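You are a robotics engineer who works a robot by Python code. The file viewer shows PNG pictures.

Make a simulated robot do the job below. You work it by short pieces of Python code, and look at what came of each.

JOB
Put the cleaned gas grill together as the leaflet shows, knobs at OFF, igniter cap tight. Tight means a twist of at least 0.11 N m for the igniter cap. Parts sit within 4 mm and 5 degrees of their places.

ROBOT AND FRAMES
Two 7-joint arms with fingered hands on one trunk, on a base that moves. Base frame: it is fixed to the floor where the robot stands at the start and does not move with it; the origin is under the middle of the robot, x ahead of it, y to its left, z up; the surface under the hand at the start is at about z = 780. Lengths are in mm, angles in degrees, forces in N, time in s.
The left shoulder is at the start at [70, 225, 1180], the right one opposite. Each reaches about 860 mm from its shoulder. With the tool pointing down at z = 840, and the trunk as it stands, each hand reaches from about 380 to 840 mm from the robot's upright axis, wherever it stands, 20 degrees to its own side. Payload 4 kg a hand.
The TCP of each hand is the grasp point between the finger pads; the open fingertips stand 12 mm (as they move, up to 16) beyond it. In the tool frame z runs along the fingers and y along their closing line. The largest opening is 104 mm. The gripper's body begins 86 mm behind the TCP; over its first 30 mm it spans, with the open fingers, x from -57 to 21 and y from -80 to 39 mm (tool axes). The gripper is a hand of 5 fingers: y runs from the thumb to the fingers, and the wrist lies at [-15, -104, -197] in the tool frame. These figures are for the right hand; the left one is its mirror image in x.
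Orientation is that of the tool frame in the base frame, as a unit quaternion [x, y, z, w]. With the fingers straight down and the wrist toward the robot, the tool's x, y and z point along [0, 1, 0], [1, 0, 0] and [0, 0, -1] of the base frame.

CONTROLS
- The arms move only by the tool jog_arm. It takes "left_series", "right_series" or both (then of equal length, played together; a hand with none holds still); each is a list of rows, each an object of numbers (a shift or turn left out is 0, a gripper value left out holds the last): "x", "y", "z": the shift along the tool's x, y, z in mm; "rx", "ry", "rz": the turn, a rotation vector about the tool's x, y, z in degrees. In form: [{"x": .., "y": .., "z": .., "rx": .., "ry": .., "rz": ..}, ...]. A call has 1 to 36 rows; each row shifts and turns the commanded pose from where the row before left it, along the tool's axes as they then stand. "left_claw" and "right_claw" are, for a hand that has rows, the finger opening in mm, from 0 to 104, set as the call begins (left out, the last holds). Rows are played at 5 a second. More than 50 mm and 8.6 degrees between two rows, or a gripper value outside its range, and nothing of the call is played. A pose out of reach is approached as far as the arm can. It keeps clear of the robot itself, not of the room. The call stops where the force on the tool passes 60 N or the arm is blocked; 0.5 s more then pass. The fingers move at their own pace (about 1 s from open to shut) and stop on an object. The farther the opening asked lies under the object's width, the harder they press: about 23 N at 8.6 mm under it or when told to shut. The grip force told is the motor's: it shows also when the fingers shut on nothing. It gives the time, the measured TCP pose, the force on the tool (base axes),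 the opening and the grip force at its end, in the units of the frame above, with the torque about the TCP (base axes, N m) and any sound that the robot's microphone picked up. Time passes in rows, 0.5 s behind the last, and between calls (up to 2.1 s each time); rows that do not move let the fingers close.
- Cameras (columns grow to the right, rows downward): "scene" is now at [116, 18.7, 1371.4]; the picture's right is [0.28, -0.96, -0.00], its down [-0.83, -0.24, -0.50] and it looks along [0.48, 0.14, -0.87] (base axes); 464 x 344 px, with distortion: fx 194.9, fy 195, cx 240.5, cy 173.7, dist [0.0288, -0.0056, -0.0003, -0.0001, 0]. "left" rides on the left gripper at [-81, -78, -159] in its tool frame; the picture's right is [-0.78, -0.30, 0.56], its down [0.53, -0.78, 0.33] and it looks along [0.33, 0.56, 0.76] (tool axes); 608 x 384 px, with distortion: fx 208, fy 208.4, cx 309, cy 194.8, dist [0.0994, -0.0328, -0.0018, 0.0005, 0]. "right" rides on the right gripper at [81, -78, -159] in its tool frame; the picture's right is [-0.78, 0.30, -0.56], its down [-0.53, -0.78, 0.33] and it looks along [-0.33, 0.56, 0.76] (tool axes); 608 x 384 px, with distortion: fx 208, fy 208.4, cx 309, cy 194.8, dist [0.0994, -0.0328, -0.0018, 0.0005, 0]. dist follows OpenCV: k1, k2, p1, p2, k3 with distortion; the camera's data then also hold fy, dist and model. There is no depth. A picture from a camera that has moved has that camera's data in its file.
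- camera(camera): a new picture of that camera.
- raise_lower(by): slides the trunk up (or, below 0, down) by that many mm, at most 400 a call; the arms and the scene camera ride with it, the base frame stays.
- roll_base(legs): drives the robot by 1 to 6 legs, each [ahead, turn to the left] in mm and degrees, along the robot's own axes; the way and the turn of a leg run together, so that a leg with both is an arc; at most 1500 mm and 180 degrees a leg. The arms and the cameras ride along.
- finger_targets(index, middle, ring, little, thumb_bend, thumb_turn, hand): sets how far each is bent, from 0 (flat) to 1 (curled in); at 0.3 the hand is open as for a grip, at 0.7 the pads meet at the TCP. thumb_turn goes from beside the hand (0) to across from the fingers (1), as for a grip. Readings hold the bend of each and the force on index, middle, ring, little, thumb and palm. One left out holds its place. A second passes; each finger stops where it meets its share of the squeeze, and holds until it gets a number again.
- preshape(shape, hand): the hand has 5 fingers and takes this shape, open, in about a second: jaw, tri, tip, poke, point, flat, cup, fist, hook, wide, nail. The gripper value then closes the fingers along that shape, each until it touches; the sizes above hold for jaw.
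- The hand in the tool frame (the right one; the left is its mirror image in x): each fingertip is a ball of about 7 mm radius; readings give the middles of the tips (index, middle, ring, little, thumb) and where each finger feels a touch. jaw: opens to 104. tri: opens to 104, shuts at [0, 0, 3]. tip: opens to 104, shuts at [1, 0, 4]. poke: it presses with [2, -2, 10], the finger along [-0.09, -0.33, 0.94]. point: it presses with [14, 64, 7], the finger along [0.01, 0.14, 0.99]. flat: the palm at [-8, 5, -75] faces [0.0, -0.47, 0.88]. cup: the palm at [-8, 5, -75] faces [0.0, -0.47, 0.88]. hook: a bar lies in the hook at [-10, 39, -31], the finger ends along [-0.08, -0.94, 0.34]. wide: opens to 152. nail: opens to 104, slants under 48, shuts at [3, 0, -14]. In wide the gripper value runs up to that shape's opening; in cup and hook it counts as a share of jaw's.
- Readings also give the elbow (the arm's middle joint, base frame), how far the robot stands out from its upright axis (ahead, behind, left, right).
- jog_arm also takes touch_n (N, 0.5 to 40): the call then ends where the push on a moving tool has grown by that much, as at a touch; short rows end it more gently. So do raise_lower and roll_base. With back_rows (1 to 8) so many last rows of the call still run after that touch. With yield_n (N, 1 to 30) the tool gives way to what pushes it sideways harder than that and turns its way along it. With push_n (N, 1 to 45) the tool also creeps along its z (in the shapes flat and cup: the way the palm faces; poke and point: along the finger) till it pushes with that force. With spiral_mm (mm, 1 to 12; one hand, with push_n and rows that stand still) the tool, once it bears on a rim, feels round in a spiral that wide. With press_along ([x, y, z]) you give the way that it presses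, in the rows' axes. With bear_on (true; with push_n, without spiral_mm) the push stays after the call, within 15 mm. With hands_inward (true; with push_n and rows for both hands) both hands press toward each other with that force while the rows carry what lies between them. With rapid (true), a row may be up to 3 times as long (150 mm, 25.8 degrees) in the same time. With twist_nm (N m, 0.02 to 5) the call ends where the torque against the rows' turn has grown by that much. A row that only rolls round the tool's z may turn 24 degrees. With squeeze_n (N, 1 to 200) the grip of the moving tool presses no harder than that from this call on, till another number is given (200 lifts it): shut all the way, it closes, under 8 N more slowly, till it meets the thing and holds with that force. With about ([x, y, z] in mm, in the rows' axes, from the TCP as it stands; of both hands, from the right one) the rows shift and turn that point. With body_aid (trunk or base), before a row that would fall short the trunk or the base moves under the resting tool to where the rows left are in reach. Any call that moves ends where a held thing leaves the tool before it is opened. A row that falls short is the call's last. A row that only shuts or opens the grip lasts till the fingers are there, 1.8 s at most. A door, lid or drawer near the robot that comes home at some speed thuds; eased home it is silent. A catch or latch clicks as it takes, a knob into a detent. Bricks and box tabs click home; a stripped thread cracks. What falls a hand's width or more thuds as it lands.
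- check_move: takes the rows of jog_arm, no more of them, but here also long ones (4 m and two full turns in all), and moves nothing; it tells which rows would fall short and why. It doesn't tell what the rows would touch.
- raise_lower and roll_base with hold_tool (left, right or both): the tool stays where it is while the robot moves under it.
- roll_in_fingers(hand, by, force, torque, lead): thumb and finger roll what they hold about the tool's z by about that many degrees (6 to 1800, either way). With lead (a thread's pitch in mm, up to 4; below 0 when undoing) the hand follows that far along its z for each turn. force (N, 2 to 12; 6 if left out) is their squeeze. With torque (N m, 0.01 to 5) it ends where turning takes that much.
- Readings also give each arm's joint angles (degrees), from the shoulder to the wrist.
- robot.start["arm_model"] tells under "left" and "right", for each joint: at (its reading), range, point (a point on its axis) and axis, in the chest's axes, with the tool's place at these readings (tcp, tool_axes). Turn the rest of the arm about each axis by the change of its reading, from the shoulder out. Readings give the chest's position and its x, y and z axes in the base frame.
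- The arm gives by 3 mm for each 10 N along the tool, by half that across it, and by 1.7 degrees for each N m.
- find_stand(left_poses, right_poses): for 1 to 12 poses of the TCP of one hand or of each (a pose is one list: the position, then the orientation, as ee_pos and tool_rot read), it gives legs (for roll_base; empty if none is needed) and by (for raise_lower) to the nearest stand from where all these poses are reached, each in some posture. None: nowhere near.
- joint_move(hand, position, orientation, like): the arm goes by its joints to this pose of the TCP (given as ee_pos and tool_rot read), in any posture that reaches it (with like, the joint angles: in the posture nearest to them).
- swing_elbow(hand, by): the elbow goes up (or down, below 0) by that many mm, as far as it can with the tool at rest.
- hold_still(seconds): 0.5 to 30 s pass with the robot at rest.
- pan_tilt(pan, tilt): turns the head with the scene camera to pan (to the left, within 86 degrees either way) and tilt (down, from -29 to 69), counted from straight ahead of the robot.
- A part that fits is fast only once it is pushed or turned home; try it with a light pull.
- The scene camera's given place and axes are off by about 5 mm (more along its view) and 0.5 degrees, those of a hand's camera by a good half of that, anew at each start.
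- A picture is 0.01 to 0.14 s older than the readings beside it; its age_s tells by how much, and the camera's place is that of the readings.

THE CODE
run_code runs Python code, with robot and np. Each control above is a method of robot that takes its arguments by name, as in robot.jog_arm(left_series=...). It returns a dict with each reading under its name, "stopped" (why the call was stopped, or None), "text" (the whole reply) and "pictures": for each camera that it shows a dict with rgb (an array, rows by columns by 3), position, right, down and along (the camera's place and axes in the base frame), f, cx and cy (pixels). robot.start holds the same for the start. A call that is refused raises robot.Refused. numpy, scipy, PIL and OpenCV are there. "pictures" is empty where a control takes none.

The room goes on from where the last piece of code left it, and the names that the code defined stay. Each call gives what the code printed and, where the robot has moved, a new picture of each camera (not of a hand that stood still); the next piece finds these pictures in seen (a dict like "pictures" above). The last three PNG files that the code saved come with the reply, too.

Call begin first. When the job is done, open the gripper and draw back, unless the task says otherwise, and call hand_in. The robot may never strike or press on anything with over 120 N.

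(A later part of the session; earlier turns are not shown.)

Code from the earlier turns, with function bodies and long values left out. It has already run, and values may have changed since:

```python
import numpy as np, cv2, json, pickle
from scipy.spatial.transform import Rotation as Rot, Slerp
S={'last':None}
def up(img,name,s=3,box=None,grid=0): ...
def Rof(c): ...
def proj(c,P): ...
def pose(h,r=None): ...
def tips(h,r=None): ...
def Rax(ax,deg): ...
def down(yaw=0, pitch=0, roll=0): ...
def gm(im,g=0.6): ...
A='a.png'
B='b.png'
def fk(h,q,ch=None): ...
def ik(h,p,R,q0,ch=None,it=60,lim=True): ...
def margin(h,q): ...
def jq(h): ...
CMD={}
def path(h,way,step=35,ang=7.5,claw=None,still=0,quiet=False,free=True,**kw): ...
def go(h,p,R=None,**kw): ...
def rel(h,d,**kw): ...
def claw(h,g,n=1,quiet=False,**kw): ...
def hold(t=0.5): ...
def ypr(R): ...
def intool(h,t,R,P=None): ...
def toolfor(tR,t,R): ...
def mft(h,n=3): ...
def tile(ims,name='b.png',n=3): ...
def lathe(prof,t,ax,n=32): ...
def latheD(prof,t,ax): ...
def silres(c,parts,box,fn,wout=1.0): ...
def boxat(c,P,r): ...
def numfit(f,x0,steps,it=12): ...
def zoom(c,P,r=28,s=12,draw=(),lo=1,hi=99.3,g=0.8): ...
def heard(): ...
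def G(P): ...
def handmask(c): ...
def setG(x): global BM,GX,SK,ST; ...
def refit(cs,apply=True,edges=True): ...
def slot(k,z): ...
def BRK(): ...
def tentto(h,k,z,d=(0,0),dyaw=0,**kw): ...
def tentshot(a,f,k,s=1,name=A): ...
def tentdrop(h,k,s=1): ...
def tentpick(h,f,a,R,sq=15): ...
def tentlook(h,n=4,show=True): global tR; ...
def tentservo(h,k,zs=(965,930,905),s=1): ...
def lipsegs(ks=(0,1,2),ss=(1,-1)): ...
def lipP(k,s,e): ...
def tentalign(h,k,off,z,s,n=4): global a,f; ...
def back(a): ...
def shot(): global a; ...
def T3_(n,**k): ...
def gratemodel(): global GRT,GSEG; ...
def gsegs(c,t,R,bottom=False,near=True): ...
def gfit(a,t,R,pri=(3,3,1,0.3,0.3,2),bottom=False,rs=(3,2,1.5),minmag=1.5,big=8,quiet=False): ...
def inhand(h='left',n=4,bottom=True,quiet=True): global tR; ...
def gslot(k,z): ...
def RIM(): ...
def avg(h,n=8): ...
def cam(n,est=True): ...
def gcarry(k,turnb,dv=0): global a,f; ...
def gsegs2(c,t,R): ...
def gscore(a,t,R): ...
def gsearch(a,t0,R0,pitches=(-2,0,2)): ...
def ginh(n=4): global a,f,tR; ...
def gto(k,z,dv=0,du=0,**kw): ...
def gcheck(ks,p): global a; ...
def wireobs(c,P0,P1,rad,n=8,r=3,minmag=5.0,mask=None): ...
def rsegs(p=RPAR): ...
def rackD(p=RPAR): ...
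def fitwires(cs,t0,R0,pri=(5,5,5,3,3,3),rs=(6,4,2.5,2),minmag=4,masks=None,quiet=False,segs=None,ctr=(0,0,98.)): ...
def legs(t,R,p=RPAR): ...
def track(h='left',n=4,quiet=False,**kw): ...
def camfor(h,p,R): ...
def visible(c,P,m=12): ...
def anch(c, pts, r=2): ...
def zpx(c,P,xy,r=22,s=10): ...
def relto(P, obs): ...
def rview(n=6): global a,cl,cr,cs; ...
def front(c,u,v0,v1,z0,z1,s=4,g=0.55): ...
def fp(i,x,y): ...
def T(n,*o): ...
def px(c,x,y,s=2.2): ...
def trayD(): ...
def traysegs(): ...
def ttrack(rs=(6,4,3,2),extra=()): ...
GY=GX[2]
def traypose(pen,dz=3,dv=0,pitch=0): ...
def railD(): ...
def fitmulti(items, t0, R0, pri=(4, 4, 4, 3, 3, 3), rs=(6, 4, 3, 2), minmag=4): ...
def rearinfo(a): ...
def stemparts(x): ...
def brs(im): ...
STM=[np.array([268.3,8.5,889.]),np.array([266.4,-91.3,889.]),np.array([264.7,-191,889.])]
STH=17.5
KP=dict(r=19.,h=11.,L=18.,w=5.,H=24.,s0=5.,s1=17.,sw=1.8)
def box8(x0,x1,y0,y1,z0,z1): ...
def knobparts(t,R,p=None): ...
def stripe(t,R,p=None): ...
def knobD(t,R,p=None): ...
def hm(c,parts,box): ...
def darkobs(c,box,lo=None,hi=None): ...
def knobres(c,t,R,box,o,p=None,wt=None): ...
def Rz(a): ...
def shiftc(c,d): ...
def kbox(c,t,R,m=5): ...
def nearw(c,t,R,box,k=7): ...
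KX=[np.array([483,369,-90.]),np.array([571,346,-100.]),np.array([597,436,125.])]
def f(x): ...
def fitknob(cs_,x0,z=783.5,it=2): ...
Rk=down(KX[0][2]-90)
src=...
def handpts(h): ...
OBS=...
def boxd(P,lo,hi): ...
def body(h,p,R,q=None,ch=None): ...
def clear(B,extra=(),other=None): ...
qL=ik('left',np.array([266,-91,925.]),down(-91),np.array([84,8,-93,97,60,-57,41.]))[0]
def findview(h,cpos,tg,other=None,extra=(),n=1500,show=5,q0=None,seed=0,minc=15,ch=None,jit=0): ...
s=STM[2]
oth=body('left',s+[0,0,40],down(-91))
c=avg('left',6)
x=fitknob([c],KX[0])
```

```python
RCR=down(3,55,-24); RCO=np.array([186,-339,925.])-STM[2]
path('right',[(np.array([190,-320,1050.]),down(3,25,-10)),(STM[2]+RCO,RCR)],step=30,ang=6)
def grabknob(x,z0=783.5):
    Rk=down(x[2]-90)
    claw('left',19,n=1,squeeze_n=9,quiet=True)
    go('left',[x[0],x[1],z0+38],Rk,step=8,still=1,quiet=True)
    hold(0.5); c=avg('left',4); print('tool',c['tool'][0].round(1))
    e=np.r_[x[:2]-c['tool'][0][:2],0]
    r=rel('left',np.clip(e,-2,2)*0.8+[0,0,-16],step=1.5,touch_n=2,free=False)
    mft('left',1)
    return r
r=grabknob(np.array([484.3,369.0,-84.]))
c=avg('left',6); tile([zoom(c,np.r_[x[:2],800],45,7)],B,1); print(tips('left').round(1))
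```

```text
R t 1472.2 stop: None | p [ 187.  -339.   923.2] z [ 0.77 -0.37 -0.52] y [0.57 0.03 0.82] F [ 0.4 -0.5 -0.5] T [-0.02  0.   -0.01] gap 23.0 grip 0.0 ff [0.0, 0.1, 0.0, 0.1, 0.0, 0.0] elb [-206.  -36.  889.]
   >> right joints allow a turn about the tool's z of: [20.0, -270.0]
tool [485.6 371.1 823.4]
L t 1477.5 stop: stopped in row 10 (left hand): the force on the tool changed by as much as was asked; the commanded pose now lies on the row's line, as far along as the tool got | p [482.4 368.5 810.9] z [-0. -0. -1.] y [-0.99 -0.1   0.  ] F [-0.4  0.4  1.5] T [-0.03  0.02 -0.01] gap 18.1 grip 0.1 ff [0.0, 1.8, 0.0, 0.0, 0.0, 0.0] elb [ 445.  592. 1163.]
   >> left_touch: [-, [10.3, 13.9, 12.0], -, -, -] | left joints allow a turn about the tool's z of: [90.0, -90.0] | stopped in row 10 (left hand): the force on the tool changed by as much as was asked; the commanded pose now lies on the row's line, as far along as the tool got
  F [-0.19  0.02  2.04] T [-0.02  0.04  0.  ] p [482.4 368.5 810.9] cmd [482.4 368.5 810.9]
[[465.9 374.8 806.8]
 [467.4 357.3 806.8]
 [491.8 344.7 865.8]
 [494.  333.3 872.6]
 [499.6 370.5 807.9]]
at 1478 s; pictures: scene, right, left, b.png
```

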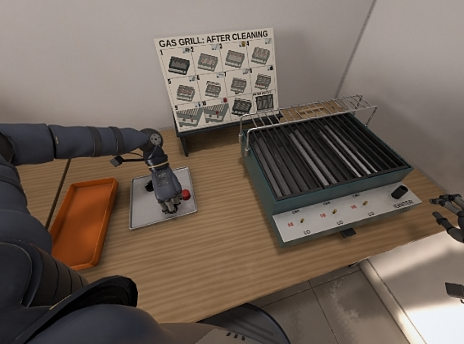

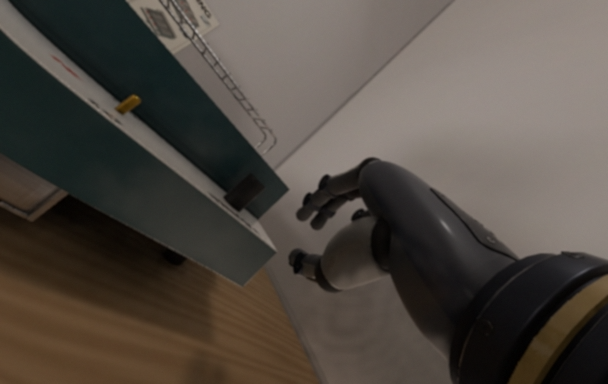

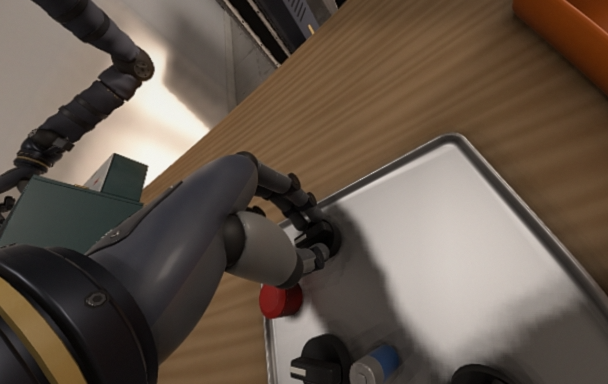

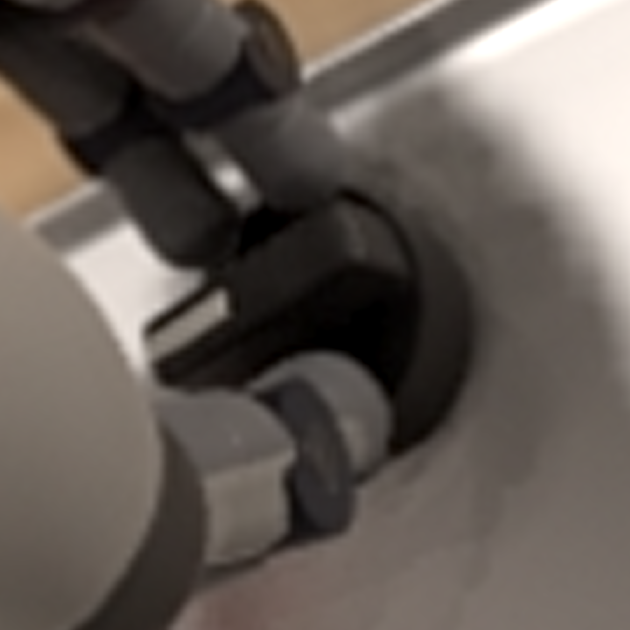

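```python
rel('left',[1.5,0.3,1.3],step=2,free=False,quiet=True)
r=claw('left',0,n=3,squeeze_n=9); print(r['left_fingertips'])
cg=avg('left',6)
rel('left',[0,0,12],step=3,quiet=True); rel('left',[0,0,50],step=12); hold(0.5)
c=avg('left',8); p,R=c['tool']; t0=p+R@[0,0,28.]; R0=R@Rax([1,0,0],180)
tile([zoom(cg,cg['tool'][0]+[0,0,-12],36,8),zoom(c,p+[0,0,-12],36,8),zoom(c,p+[0,0,-12],36,8,knobD(t0,R0))],B,3)
```

```text
L t 1480.4 stop: None | p [485.1 367.8 811.1] z [-0. -0. -1.] y [-0.99 -0.1   0.  ] F [-0.4  0.3  1.2] T [ 0.02 -0.02  0.01] gap 4.1 grip 8.9 ff [5.7, 3.6, 0.0, 0.0, 8.6, 0.0] elb [ 449.  592. 1160.]
   >> left_mean force: [-0.13, 0.08, 0.83] | left_touch: [[-9.1, 4.6, 5.2], [9.2, 4.8, 4.4], -, -, [0.2, -6.1, 2.9]] | right_mean force: [-0.01, -0.2, 0.2] | left joints allow a turn about the tool's z of: [90.0, -90.0]
[[-9.0, 9.6, 3.9], [9.0, 9.7, 3.8], [24.8, -6.8, -63.0], [36.2, -8.2, -68.0], [-0.2, -11.5, 2.8]]
L t 1483.1 stop: None | p [485.1 369.5 873.1] z [-0. -0. -1.] y [-0.99 -0.1   0.  ] F [ 0.6 -0.5 -0.4] T [-0.02  0.02 -0.02] gap 4.1 grip 9.2 ff [4.7, 3.9, 0.0, 0.1, 8.7, 0.1] elb [ 437.  612. 1179.]
   >> left_touch: [[-8.8, 4.3, 4.7], [9.2, 4.0, 4.0], -, -, [0.3, -6.1, 3.0]] | left joints allow a turn about the tool's z of: [90.0, -250.0]
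at 1484 s; pictures: scene, left, b.png
```

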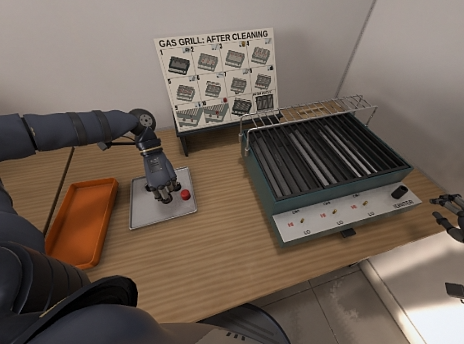

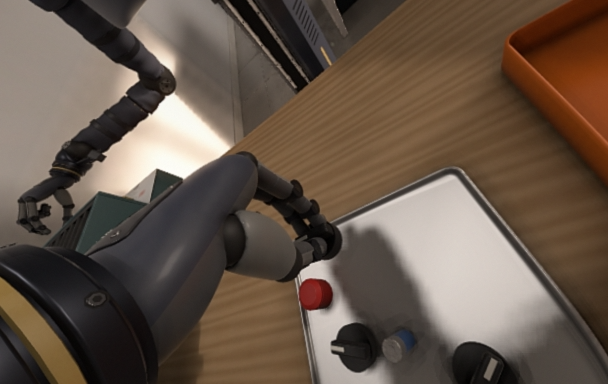

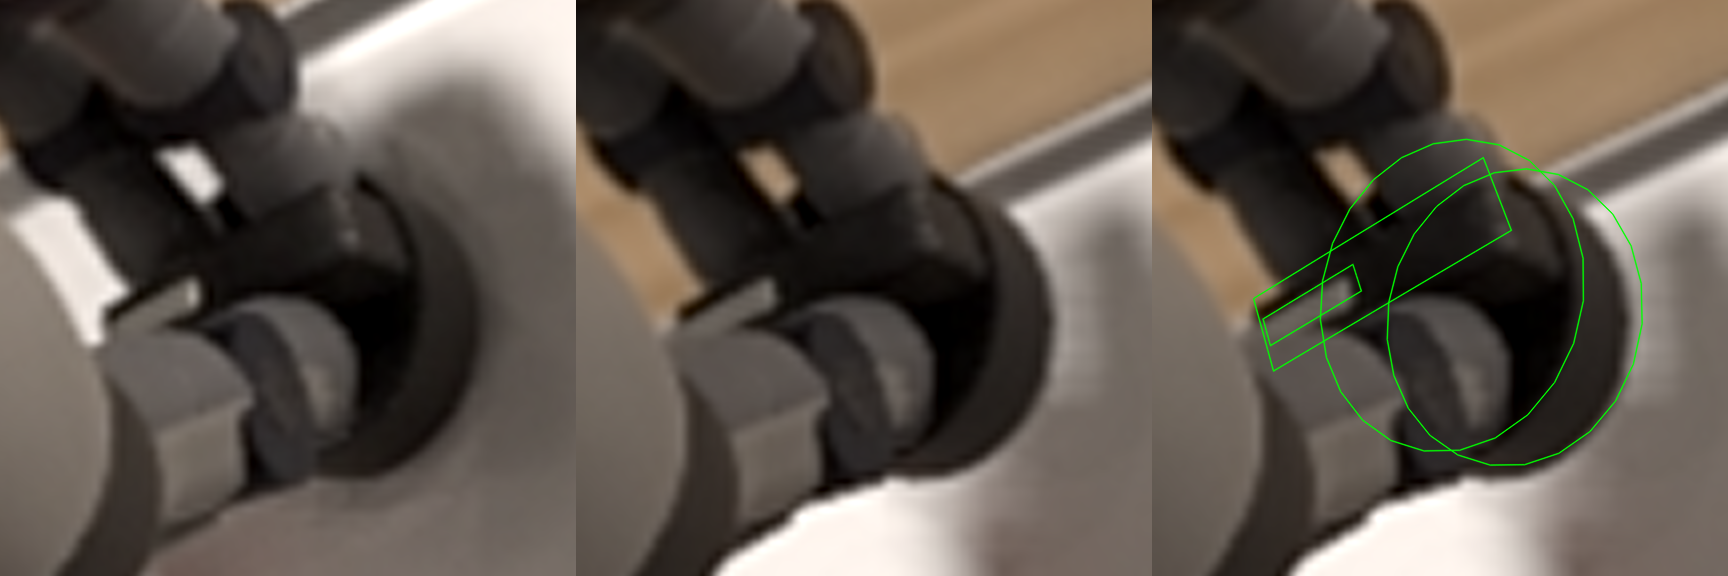

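```python
RP=down(-90+GY)
path('left',[(np.array([470,350,960.]),down(-165)),(np.array([290,170,1010.]),down(-105)),(np.array([262,0,1010.]),RP),(np.array([255,-191,1010.]),RP)],step=28,ang=6)
hold(0.5); cr=avg('right',8); c=avg('left',6); p,R=c['tool']; t0=p+R@[0,-0.8,28.]; R0=R@Rax([1,0,0],180)
print(proj(cr,t0)); up(gm(cr,0.55),A,2.2)
tile([zoom(cr,t0+[0,0,10],36,8),zoom(c,p+[0,0,-12],36,8)],B,2)
```

```text
L t 1489.7 stop: None | p [ 255.6 -189.6 1007.6] z [-0.01  0.01 -1.  ] y [-0.02 -1.   -0.01] F [-0.1  0.4 -1.1] T [-0.04 -0.02  0.01] gap 4.7 grip 9.1 ff [4.9, 3.9, 0.0, 0.1, 9.3, 0.0] elb [ 388.  201. 1230.]
   >> left_touch: [[-7.8, 4.0, 4.5], [9.7, 4.6, 4.9], -, -, [-1.0, -5.1, 3.1]] | left joints allow a turn about the tool's z of: [60.0, -60.0]
[212.1   34.43]
at 1490 s; pictures: scene, left, a.png, b.png
```

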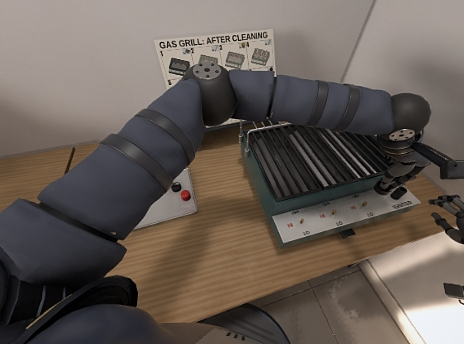

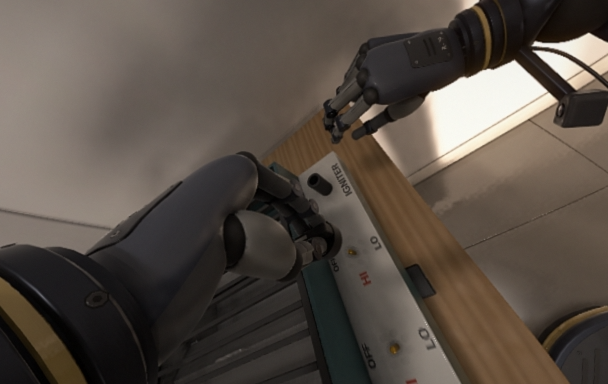

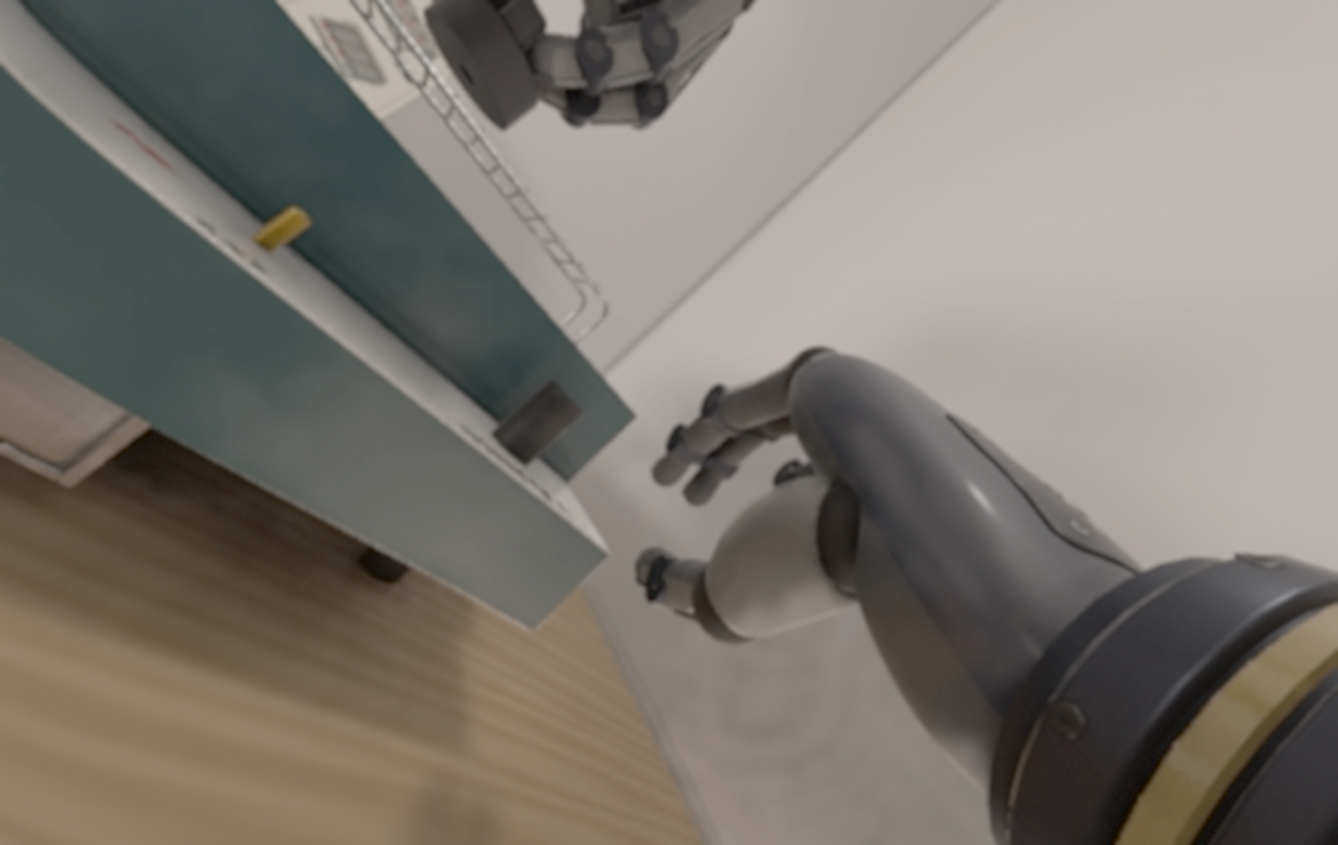

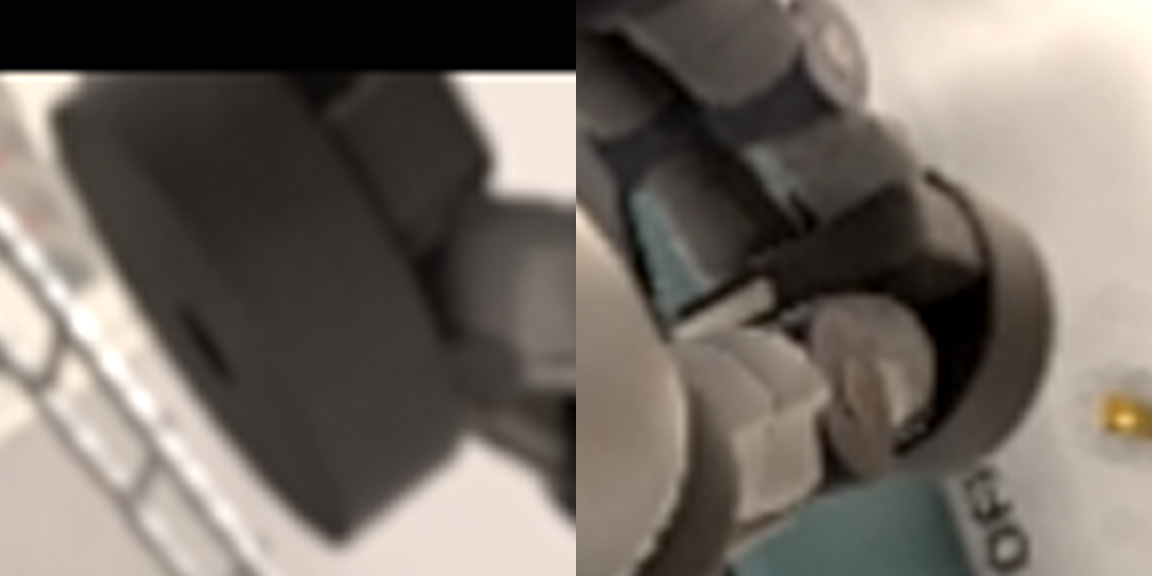

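```python
src='''
def fitstem(cs_,s,fixh=True):
    bx=[boxat(c_,s+[0,0,9],int(18*208/np.linalg.norm(c_['position']-s)*1.0)+6) for c_ in cs_]
    f=lambda x: np.concatenate([silres(c_,lathe([(0,2.8,16.6,2.8),(16.6,2.8,17.5,2.0)],x,[0,0,1]),b,brs) for c_,b in zip(cs_,bx)])
    x,e=numfit(f,s,[.4,.4,.4]); return x
def stemshift(c_,s):
    b=boxat(c_,s+[0,0,9],int(18*208/np.linalg.norm(c_['position']-s)*1.0)+7)
    f=lambda d: silres(shiftc(c_,d),lathe([(0,2.8,16.6,2.8),(16.6,2.8,17.5,2.0)],s,[0,0,1]),b,brs)
    d,e=numfit(f,[0,0],[.4,.4]); return d
def knobsegs(c,t,R,hand):
    p=KP; v=R.T@(c['position']-t); az=np.arctan2(v[1],v[0]); S_=[]
    def arc(z,a0,a1,n):
        for a in np.radians(np.linspace(a0,a1,n)):
            P=np.array([p['r']*np.cos(a),p['r']*np.sin(a),z]); T=np.array([-np.sin(a),np.cos(a),0]); S_.append((P,P+T*0.01,1))
    azd=np.degrees(az)
    if hand:
        arc(0,azd-50,azd+85,16) if False else arc(0,azd-95,azd+40,18)
        arc(p['h'],azd-85,azd+25,10)
        S_.append(([p['s0']+2,p['sw'],p['H']],[p['s1']-2,p['sw'],p['H']],5)) if False else None
    else:
        if v[2]>0: arc(0,azd-70,azd+70,16)
        else: arc(0,azd+110,azd+250,16)
        for s in(1,-1):
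            a=az+s*np.arccos(p['r']/np.hypot(v[0],v[1])); P=np.array([p['r']*np.cos(a),p['r']*np.sin(a),0]); S_.append((P+[0,0,3],P+[0,0,p['h']-3],6))
    return S_
'''
open('lib15.py','w').write(src); exec(src)
s=STM[2]; S['kn']=(np.array([0,-0.8,28.]),Rax([1,0,0],180))
pT,RT=toolfor(S['kn'],s+[0,0,STH+30],Rz(GY))
go('left',pT,RT,step=8,still=1); hold(0.5)
cr=avg('right',8); c=avg('left',8); p,R=c['tool']; t0=p+R@S['kn'][0]; R0=R@S['kn'][1]
print('stem',fitstem([c,cr],s).round(1),stemshift(c,s).round(1),stemshift(cr,s).round(1))
D=knobD(t0,R0)+latheD([(0,2.8,17.5,2.8)],s,[0,0,1])
pts=lambda c_,hand:[[t0+R0@np.array(a)] for a,b,n in knobsegs(c_,t0,R0,hand)]
tile([zoom(cr,t0+[0,0,-6],56,6),zoom(c,p+[0,0,-18],42,8),zoom(cr,t0+[0,0,-6],56,6,D),zoom(c,p+[0,0,-18],42,8,D+pts(c,True))],B,2)
```

```text
L t 1491.9 stop: None | p [ 266.1 -192.6  962.2] z [ 0.01  0.01 -1.  ] y [-0.02 -1.   -0.01] F [ 0.   0.2 -0.4] T [-0.01  0.04 -0.01] gap 4.1 grip 8.8 ff [4.6, 3.9, 0.1, 0.1, 8.8, 0.0] elb [ 397.  200. 1177.]
   >> left_touch: [[-9.7, 4.0, 3.2], [8.9, 4.9, 3.5], -, -, [-1.1, -5.7, 3.3]] | left joints allow a turn about the tool's z of: [60.0, -60.0]
stem [ 264.3 -190.3  889.9] [0.1 0.2] [-0.1 -1.8]
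at 1492 s; pictures: scene, left, b.png
```

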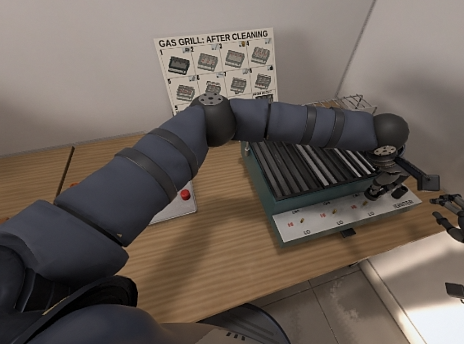

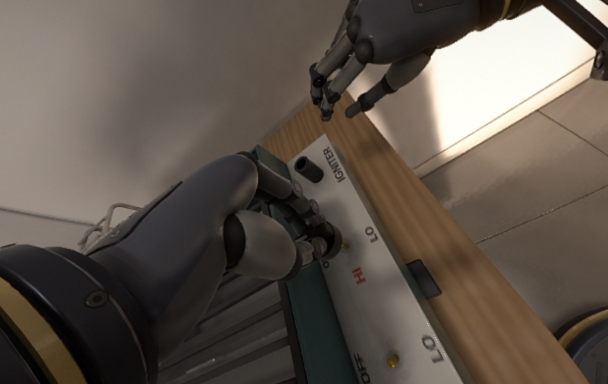

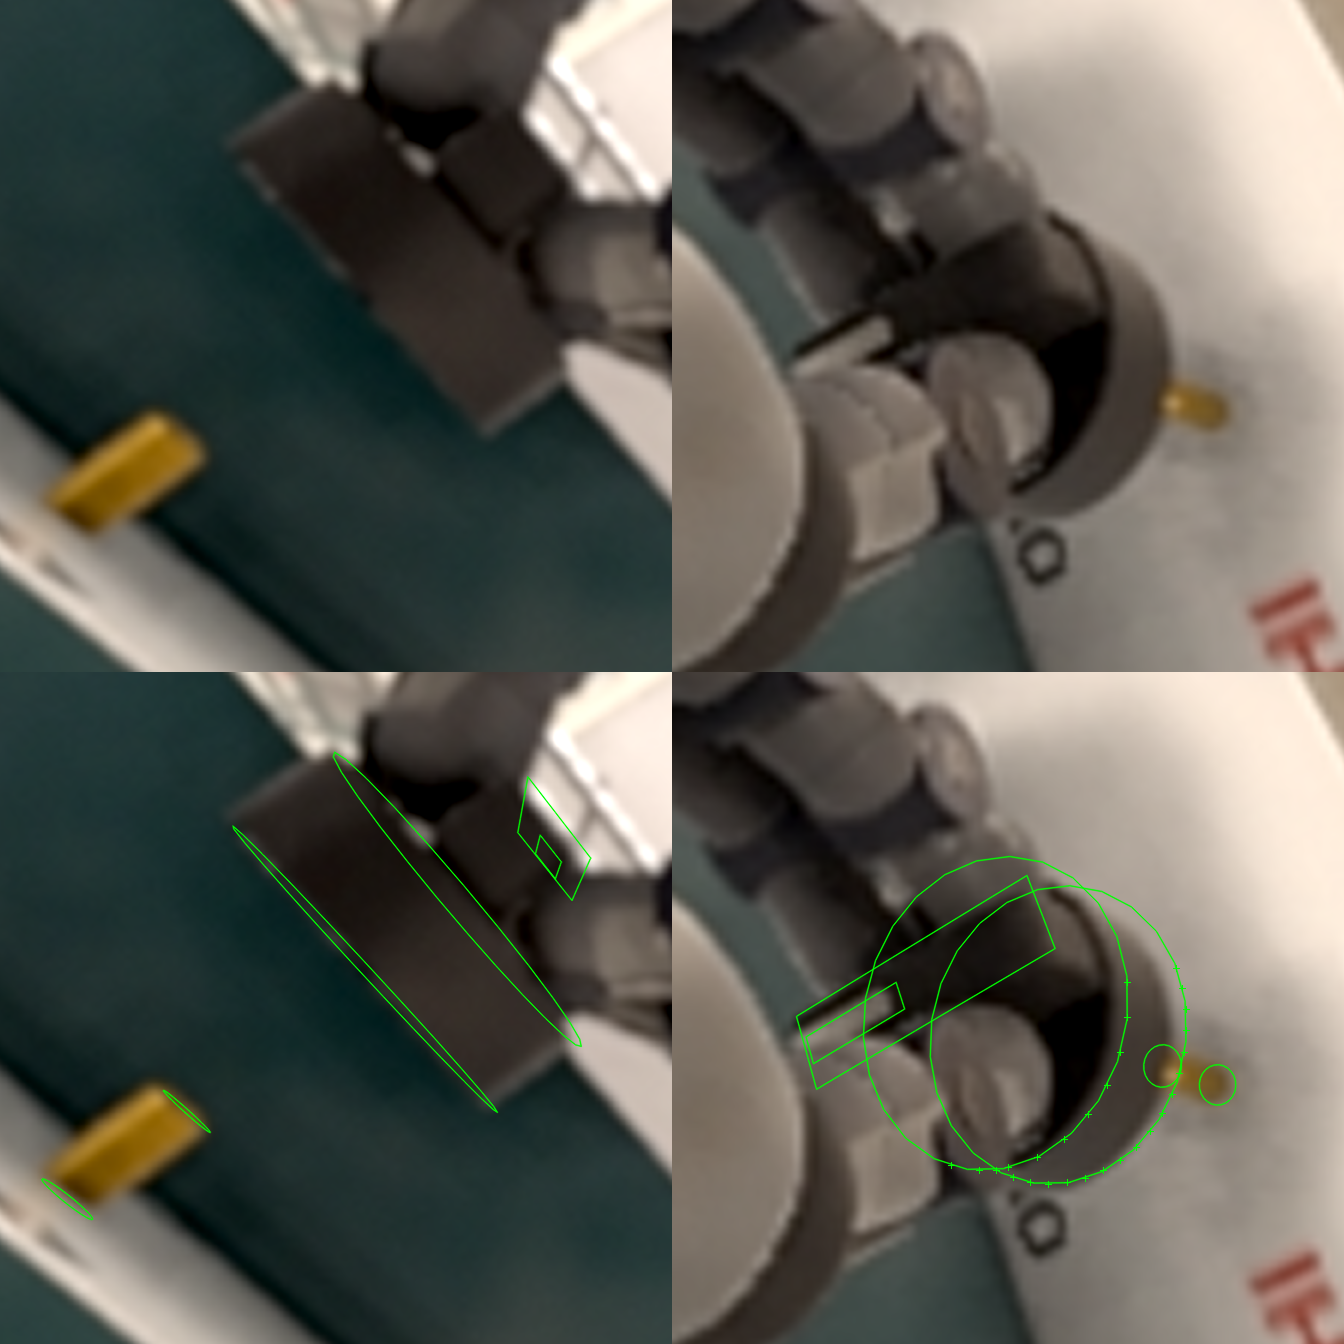

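```python
src='''
def knobsegs(c,t,R,hand):
    p=KP; v=R.T@(c['position']-t); az=np.arctan2(v[1],v[0]); S_=[]
    def arc(z,a0,a1,n):
        for a in np.radians(np.linspace(a0,a1,n)):
            P=np.array([p['r']*np.cos(a),p['r']*np.sin(a),z]); T=np.array([-np.sin(a),np.cos(a),0]); S_.append((P,P+T*0.01,1))
    azd=np.degrees(az)
    if hand:
        arc(0,azd-40,azd+75,18); arc(p['h'],azd-35,azd+70,12)
        S_.append(([p['s0']+2,-p['sw'],p['H']],[p['s1']-2,-p['sw'],p['H']],6))
        S_.append(([p['s0'],-0.5,p['H']],[p['s0'],0.5,p['H']],2))
    else:
        if v[2]>0: arc(0,azd-70,azd+70,16)
        else: arc(0,azd+110,azd+250,16)
        for s in(1,-1):
            a=az+s*np.arccos(p['r']/np.hypot(v[0],v[1])); P=np.array([p['r']*np.cos(a),p['r']*np.sin(a),0]); S_.append((P+[0,0,3],P+[0,0,p['h']-3],6))
    return S_
def knobview(s,anchorL=True,n=8,name='b.png'):
    global c,cr
    cr=avg('right',n); c=avg('left',n); p,R=c['tool']; t0=p+R@S['kn'][0]; R0=R@S['kn'][1]
    if anchorL: S['dl']=stemshift(c,s); S['dr']=stemshift(cr,s)
    c2=shiftc(c,S['dl']); r2=shiftc(cr,S['dr'])
    for k in range(2):
        t0,R0=fitmulti([(c2,knobsegs(c2,t0,R0,True),None,1),(r2,knobsegs(r2,t0,R0,False),None,1)],t0,R0,pri=(3,3,3,2,2,1.0),rs=(3.5,2.5,2) if k==0 else (2,),minmag=2)
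    S['kn']=intool('left',t0,R0,c['tool']); print('shifts',S['dl'].round(1),S['dr'].round(1),'offset',(t0-s-[0,0,STH]).round(2),'in tool',S['kn'][0].round(2),ypr(Rax([1,0,0],180)@S['kn'][1]).round(1))
    D=knobD(t0,R0)+latheD([(0,2.8,17.5,2.8)],s,[0,0,1])
    tile([zoom(r2,t0+[0,0,-2],56,6),zoom(c2,p+[0,0,-18],42,8),zoom(r2,t0+[0,0,-2],56,6,D),zoom(c2,p+[0,0,-18],42,8,D)],name,2)
    return t0,R0
'''
open('lib15.py','a').write(src); exec(src)
kt,kR=knobview(s)
```

```text
fit [ 268.3 -191.5  933.9] ypr [-1.08 -1.67  3.14] n 66 med 0.18
fit [ 268.4 -191.5  933.9] ypr [-0.9  -2.05  3.3 ] n 66 med 0.18
shifts [0.2 0.2] [-0.1 -1.8] offset [ 3.74 -0.48 27.41] in tool [ 2.89 -0.92 28.82] [ 0.3 -1.8  3.1]
at 1492 s; pictures: b.png
```

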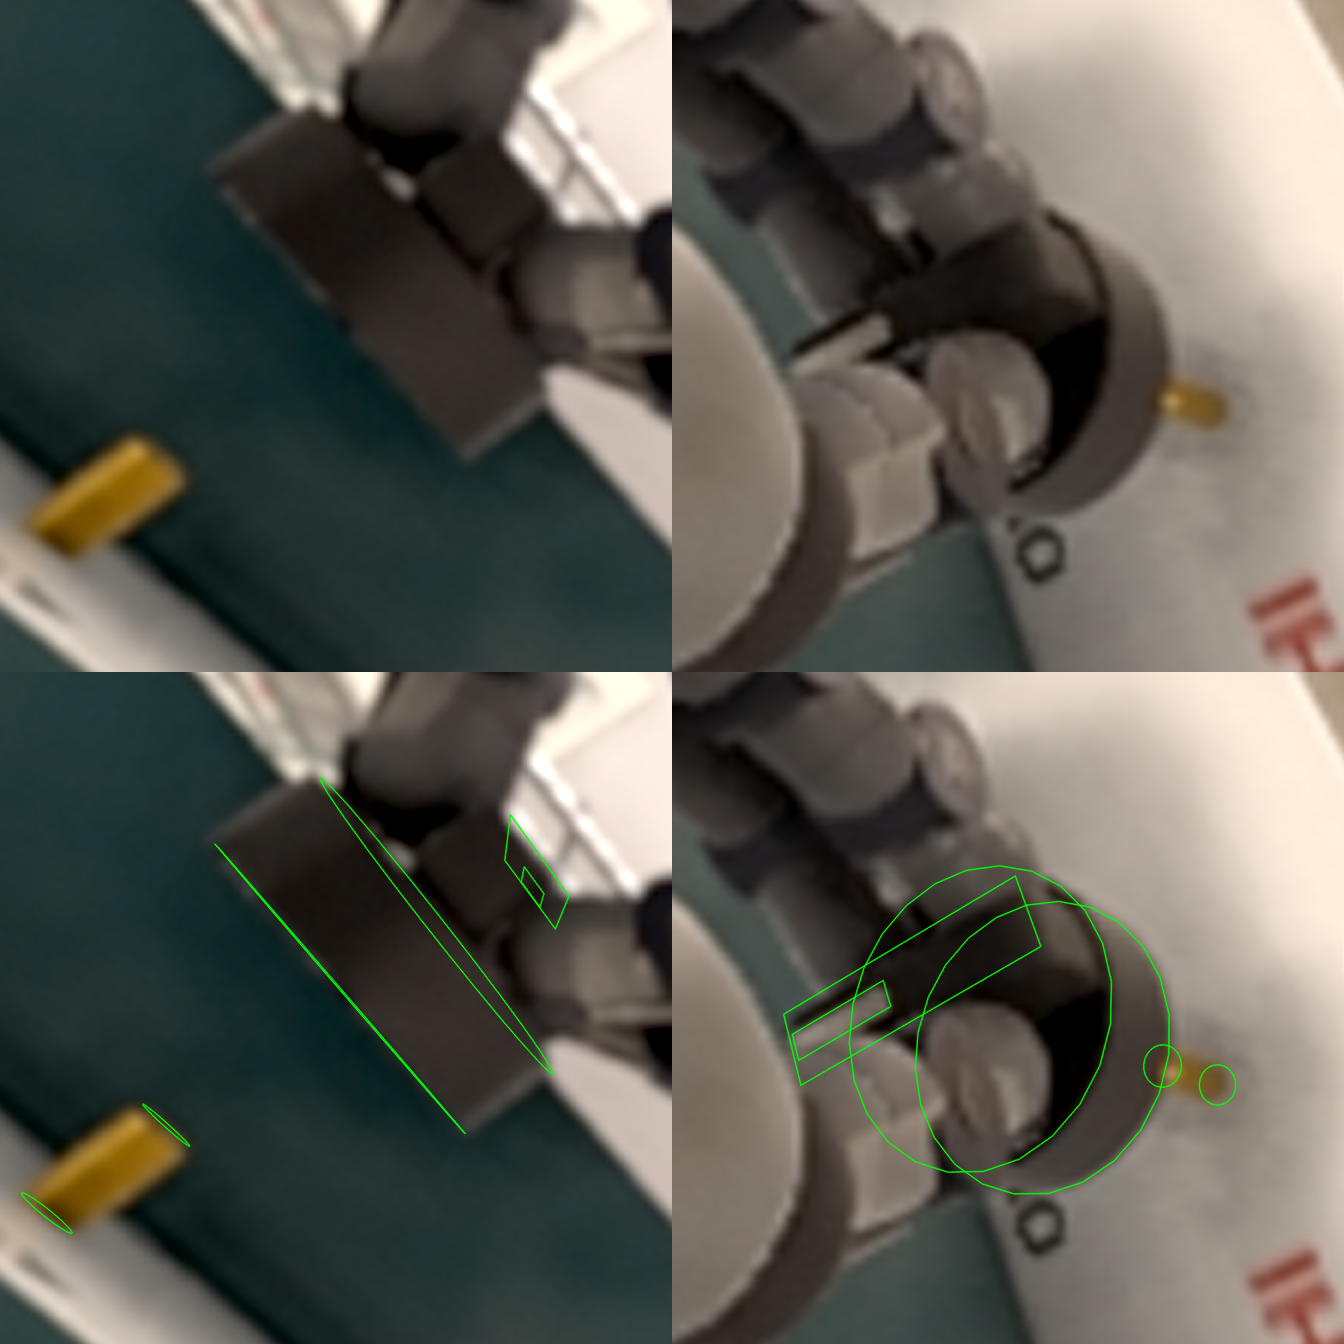

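```python
def kmove(dzt,t,R,step=4,g=1.0):
    # move the tool by the correction that takes the knob from (t,R) to dzt over the stem
    Q=Rot.from_rotvec(Rot.from_matrix(Rz(GY)@R.T).as_rotvec()*g).as_matrix(); p0,R0=CMD['left']; tg=s+[0,0,STH+dzt]
    return go('left',tg+Q@(p0-t),Q@R0,step=step,ang=2,free=False,still=1,quiet=True)
kmove(30,kt,kR); hold(0.5); kt,kR=knobview(s,name=A)
kmove(5,kt,kR); hold(0.5); 
cr=avg('right',8); S['dr']=stemshift(cr,s); kt,kR=knobview(s,anchorL=False)
```

```text
fit [ 265.2 -190.8  936.4] ypr [-1.6   0.23 -1.13] n 66 med 0.15
fit [ 265.2 -190.9  936.5] ypr [-1.85  0.3  -1.3 ] n 66 med 0.15
shifts [ 1.1 -0.1] [-0.1 -1.7] offset [ 0.5   0.14 29.96] in tool [ 3.63 -0.79 28.46] [-0.2 -1.5  1.8]
fit [ 264.8 -191.5  911.9] ypr [-1.02  0.02 -0.49] n 60 med 0.13
fit [ 264.8 -191.5  911.9] ypr [-1.11  0.05 -0.54] n 60 med 0.13
shifts [ 1.1 -0.1] [-0.  -1.6] offset [ 0.05 -0.48  5.36] in tool [ 3.66 -0.3  28.81] [-0.4 -1.4  1.4]
at 1496 s; pictures: scene, left, a.png, b.png
```

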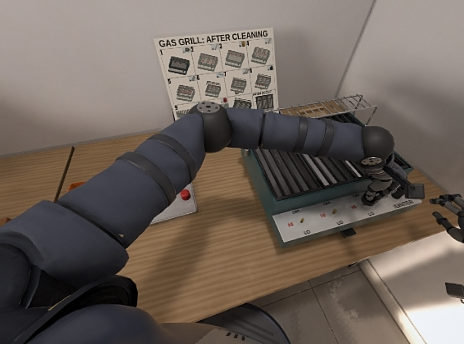

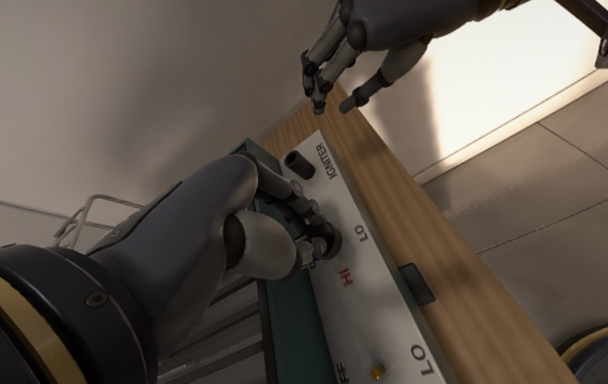

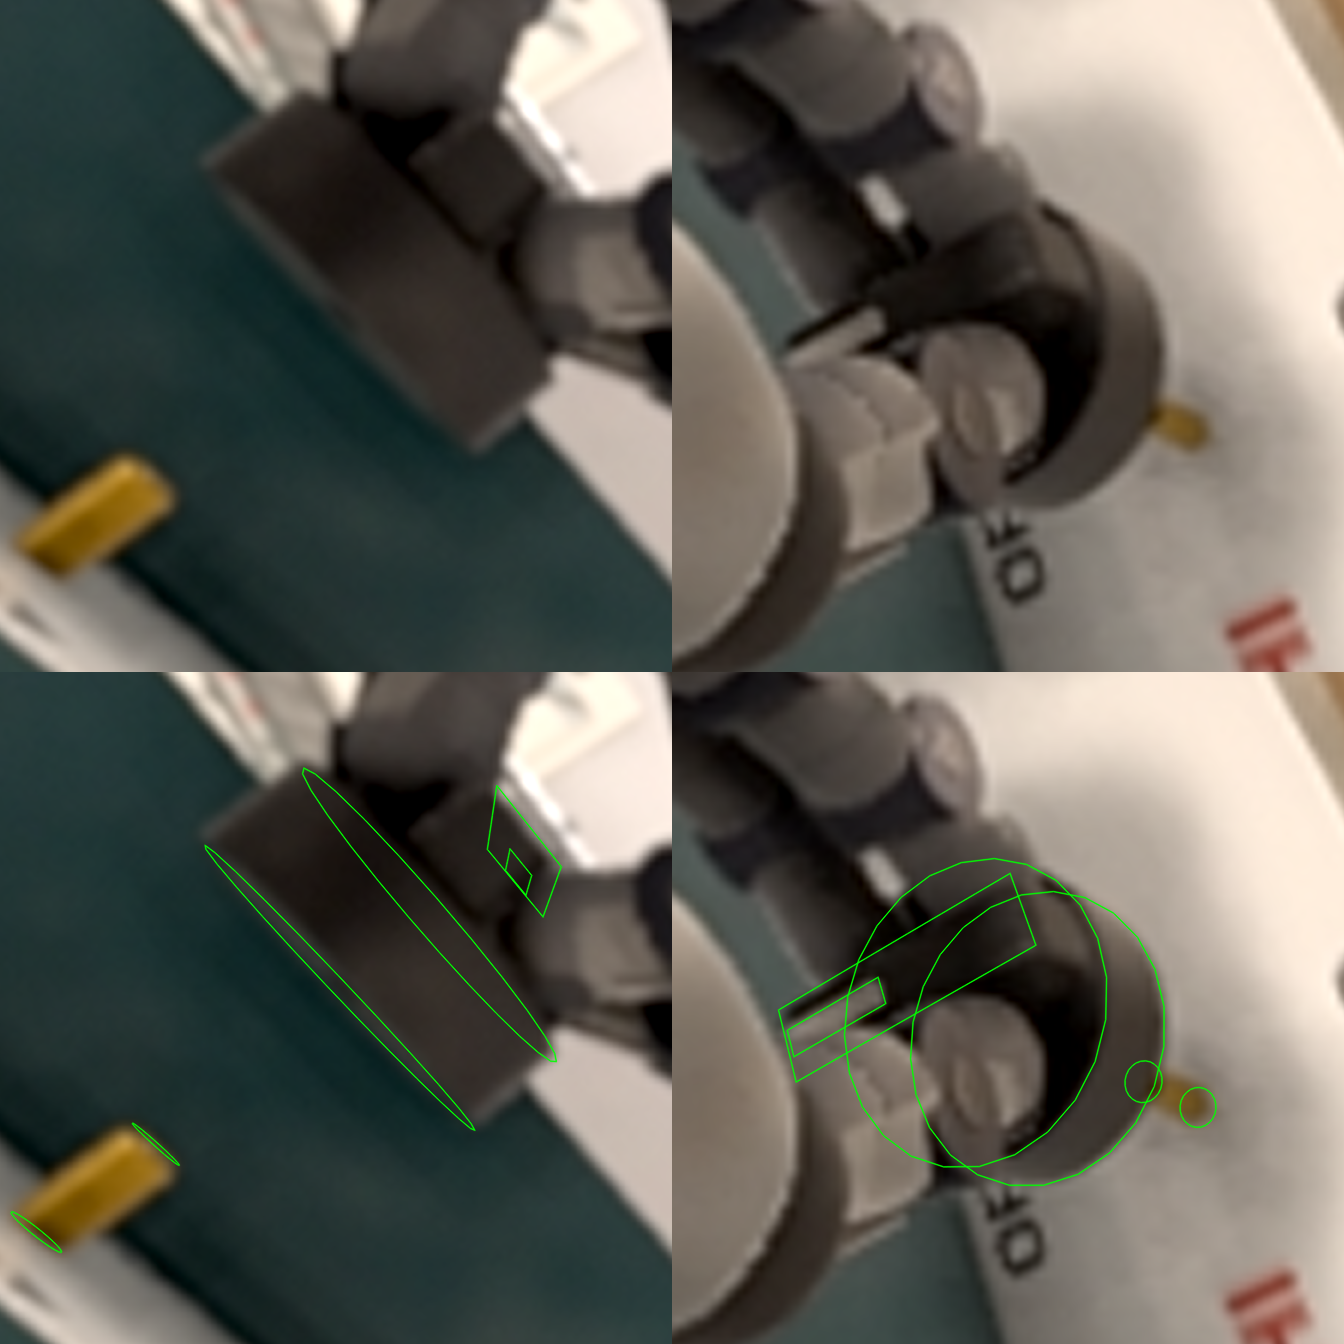

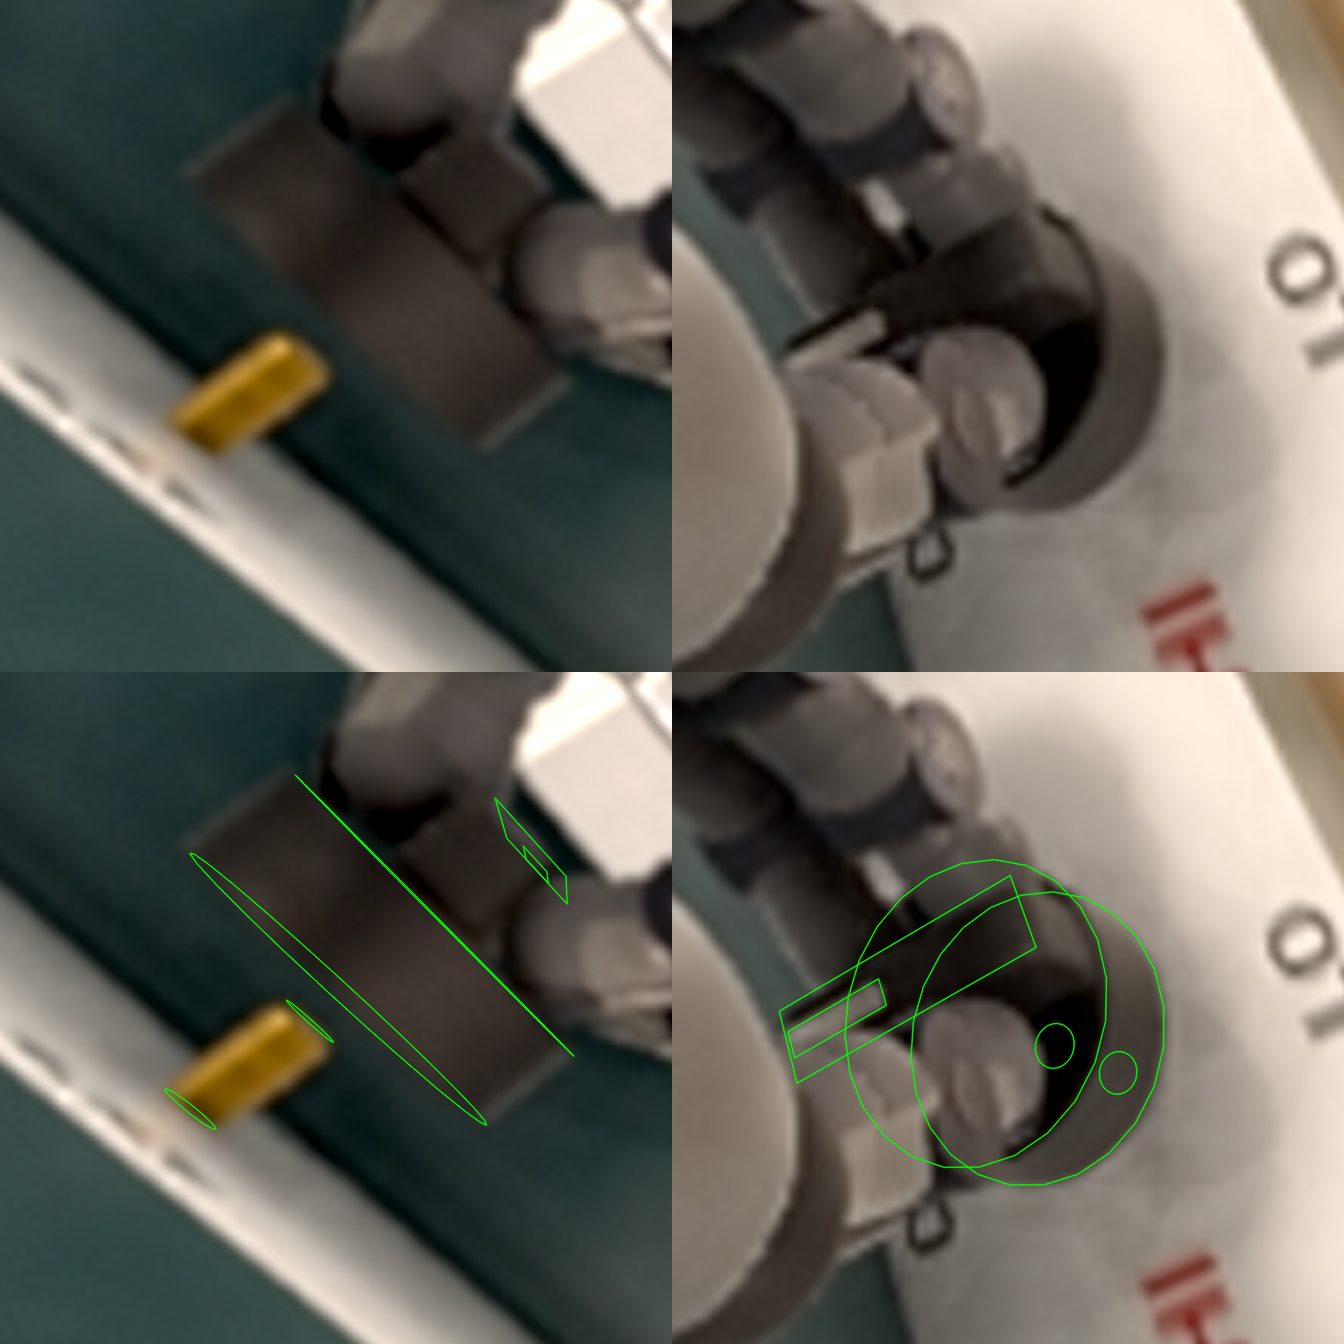

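```python
z0=pose('left')[0][2]
r=rel('left',[0,0.4,-22],step=1.5,touch_n=2.5,free=False); F,Tq=mft('left',2); heard()
print('went',z0-pose('left')[0][2])
kt,kR=knobview(s,anchorL=False)
```

```text
L t 1498.2 stop: stopped in row 8 (left hand): the force on the tool changed by as much as was asked; the commanded pose now lies on the row's line, as far along as the tool got | p [ 262.9 -190.3  932.2] z [-0.03 -0.03 -1.  ] y [-0.01 -1.    0.03] F [ 0.   0.1 -0.5] T [-0.04 -0.01 -0.02] gap 4.1 grip 8.6 ff [4.4, 4.2, 0.1, 0.1, 8.3, 0.0] elb [ 397.  207. 1148.]
   >> left_touch: [[-9.1, 3.8, 4.2], [9.1, 4.9, 4.8], -, -, [-0.6, -6.0, 3.3]] | left joints allow a turn about the tool's z of: [60.0, -70.0] | stopped in row 8 (left hand): the force on the tool changed by as much as was asked; the commanded pose now lies on the row's line, as far along as the tool got
  F [ 0.48 -0.32 -0.21] T [-0.   -0.02 -0.03] p [ 263.  -190.3  932.3] cmd [ 262.9 -190.3  932.2]
went 7.7000000000000455
fit [ 264.9 -191.5  903.8] ypr [-1.18 -0.2  -0.65] n 65 med 0.11
fit [ 264.9 -191.5  903.8] ypr [-1.28 -0.27 -0.72] n 65 med 0.11
shifts [ 1.1 -0.1] [-0.  -1.6] offset [ 0.17 -0.48 -2.74] in tool [ 3.71 -0.45 28.32] [-0.6 -1.8  1.4]
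at 1499 s; pictures: scene, left, b.png
```

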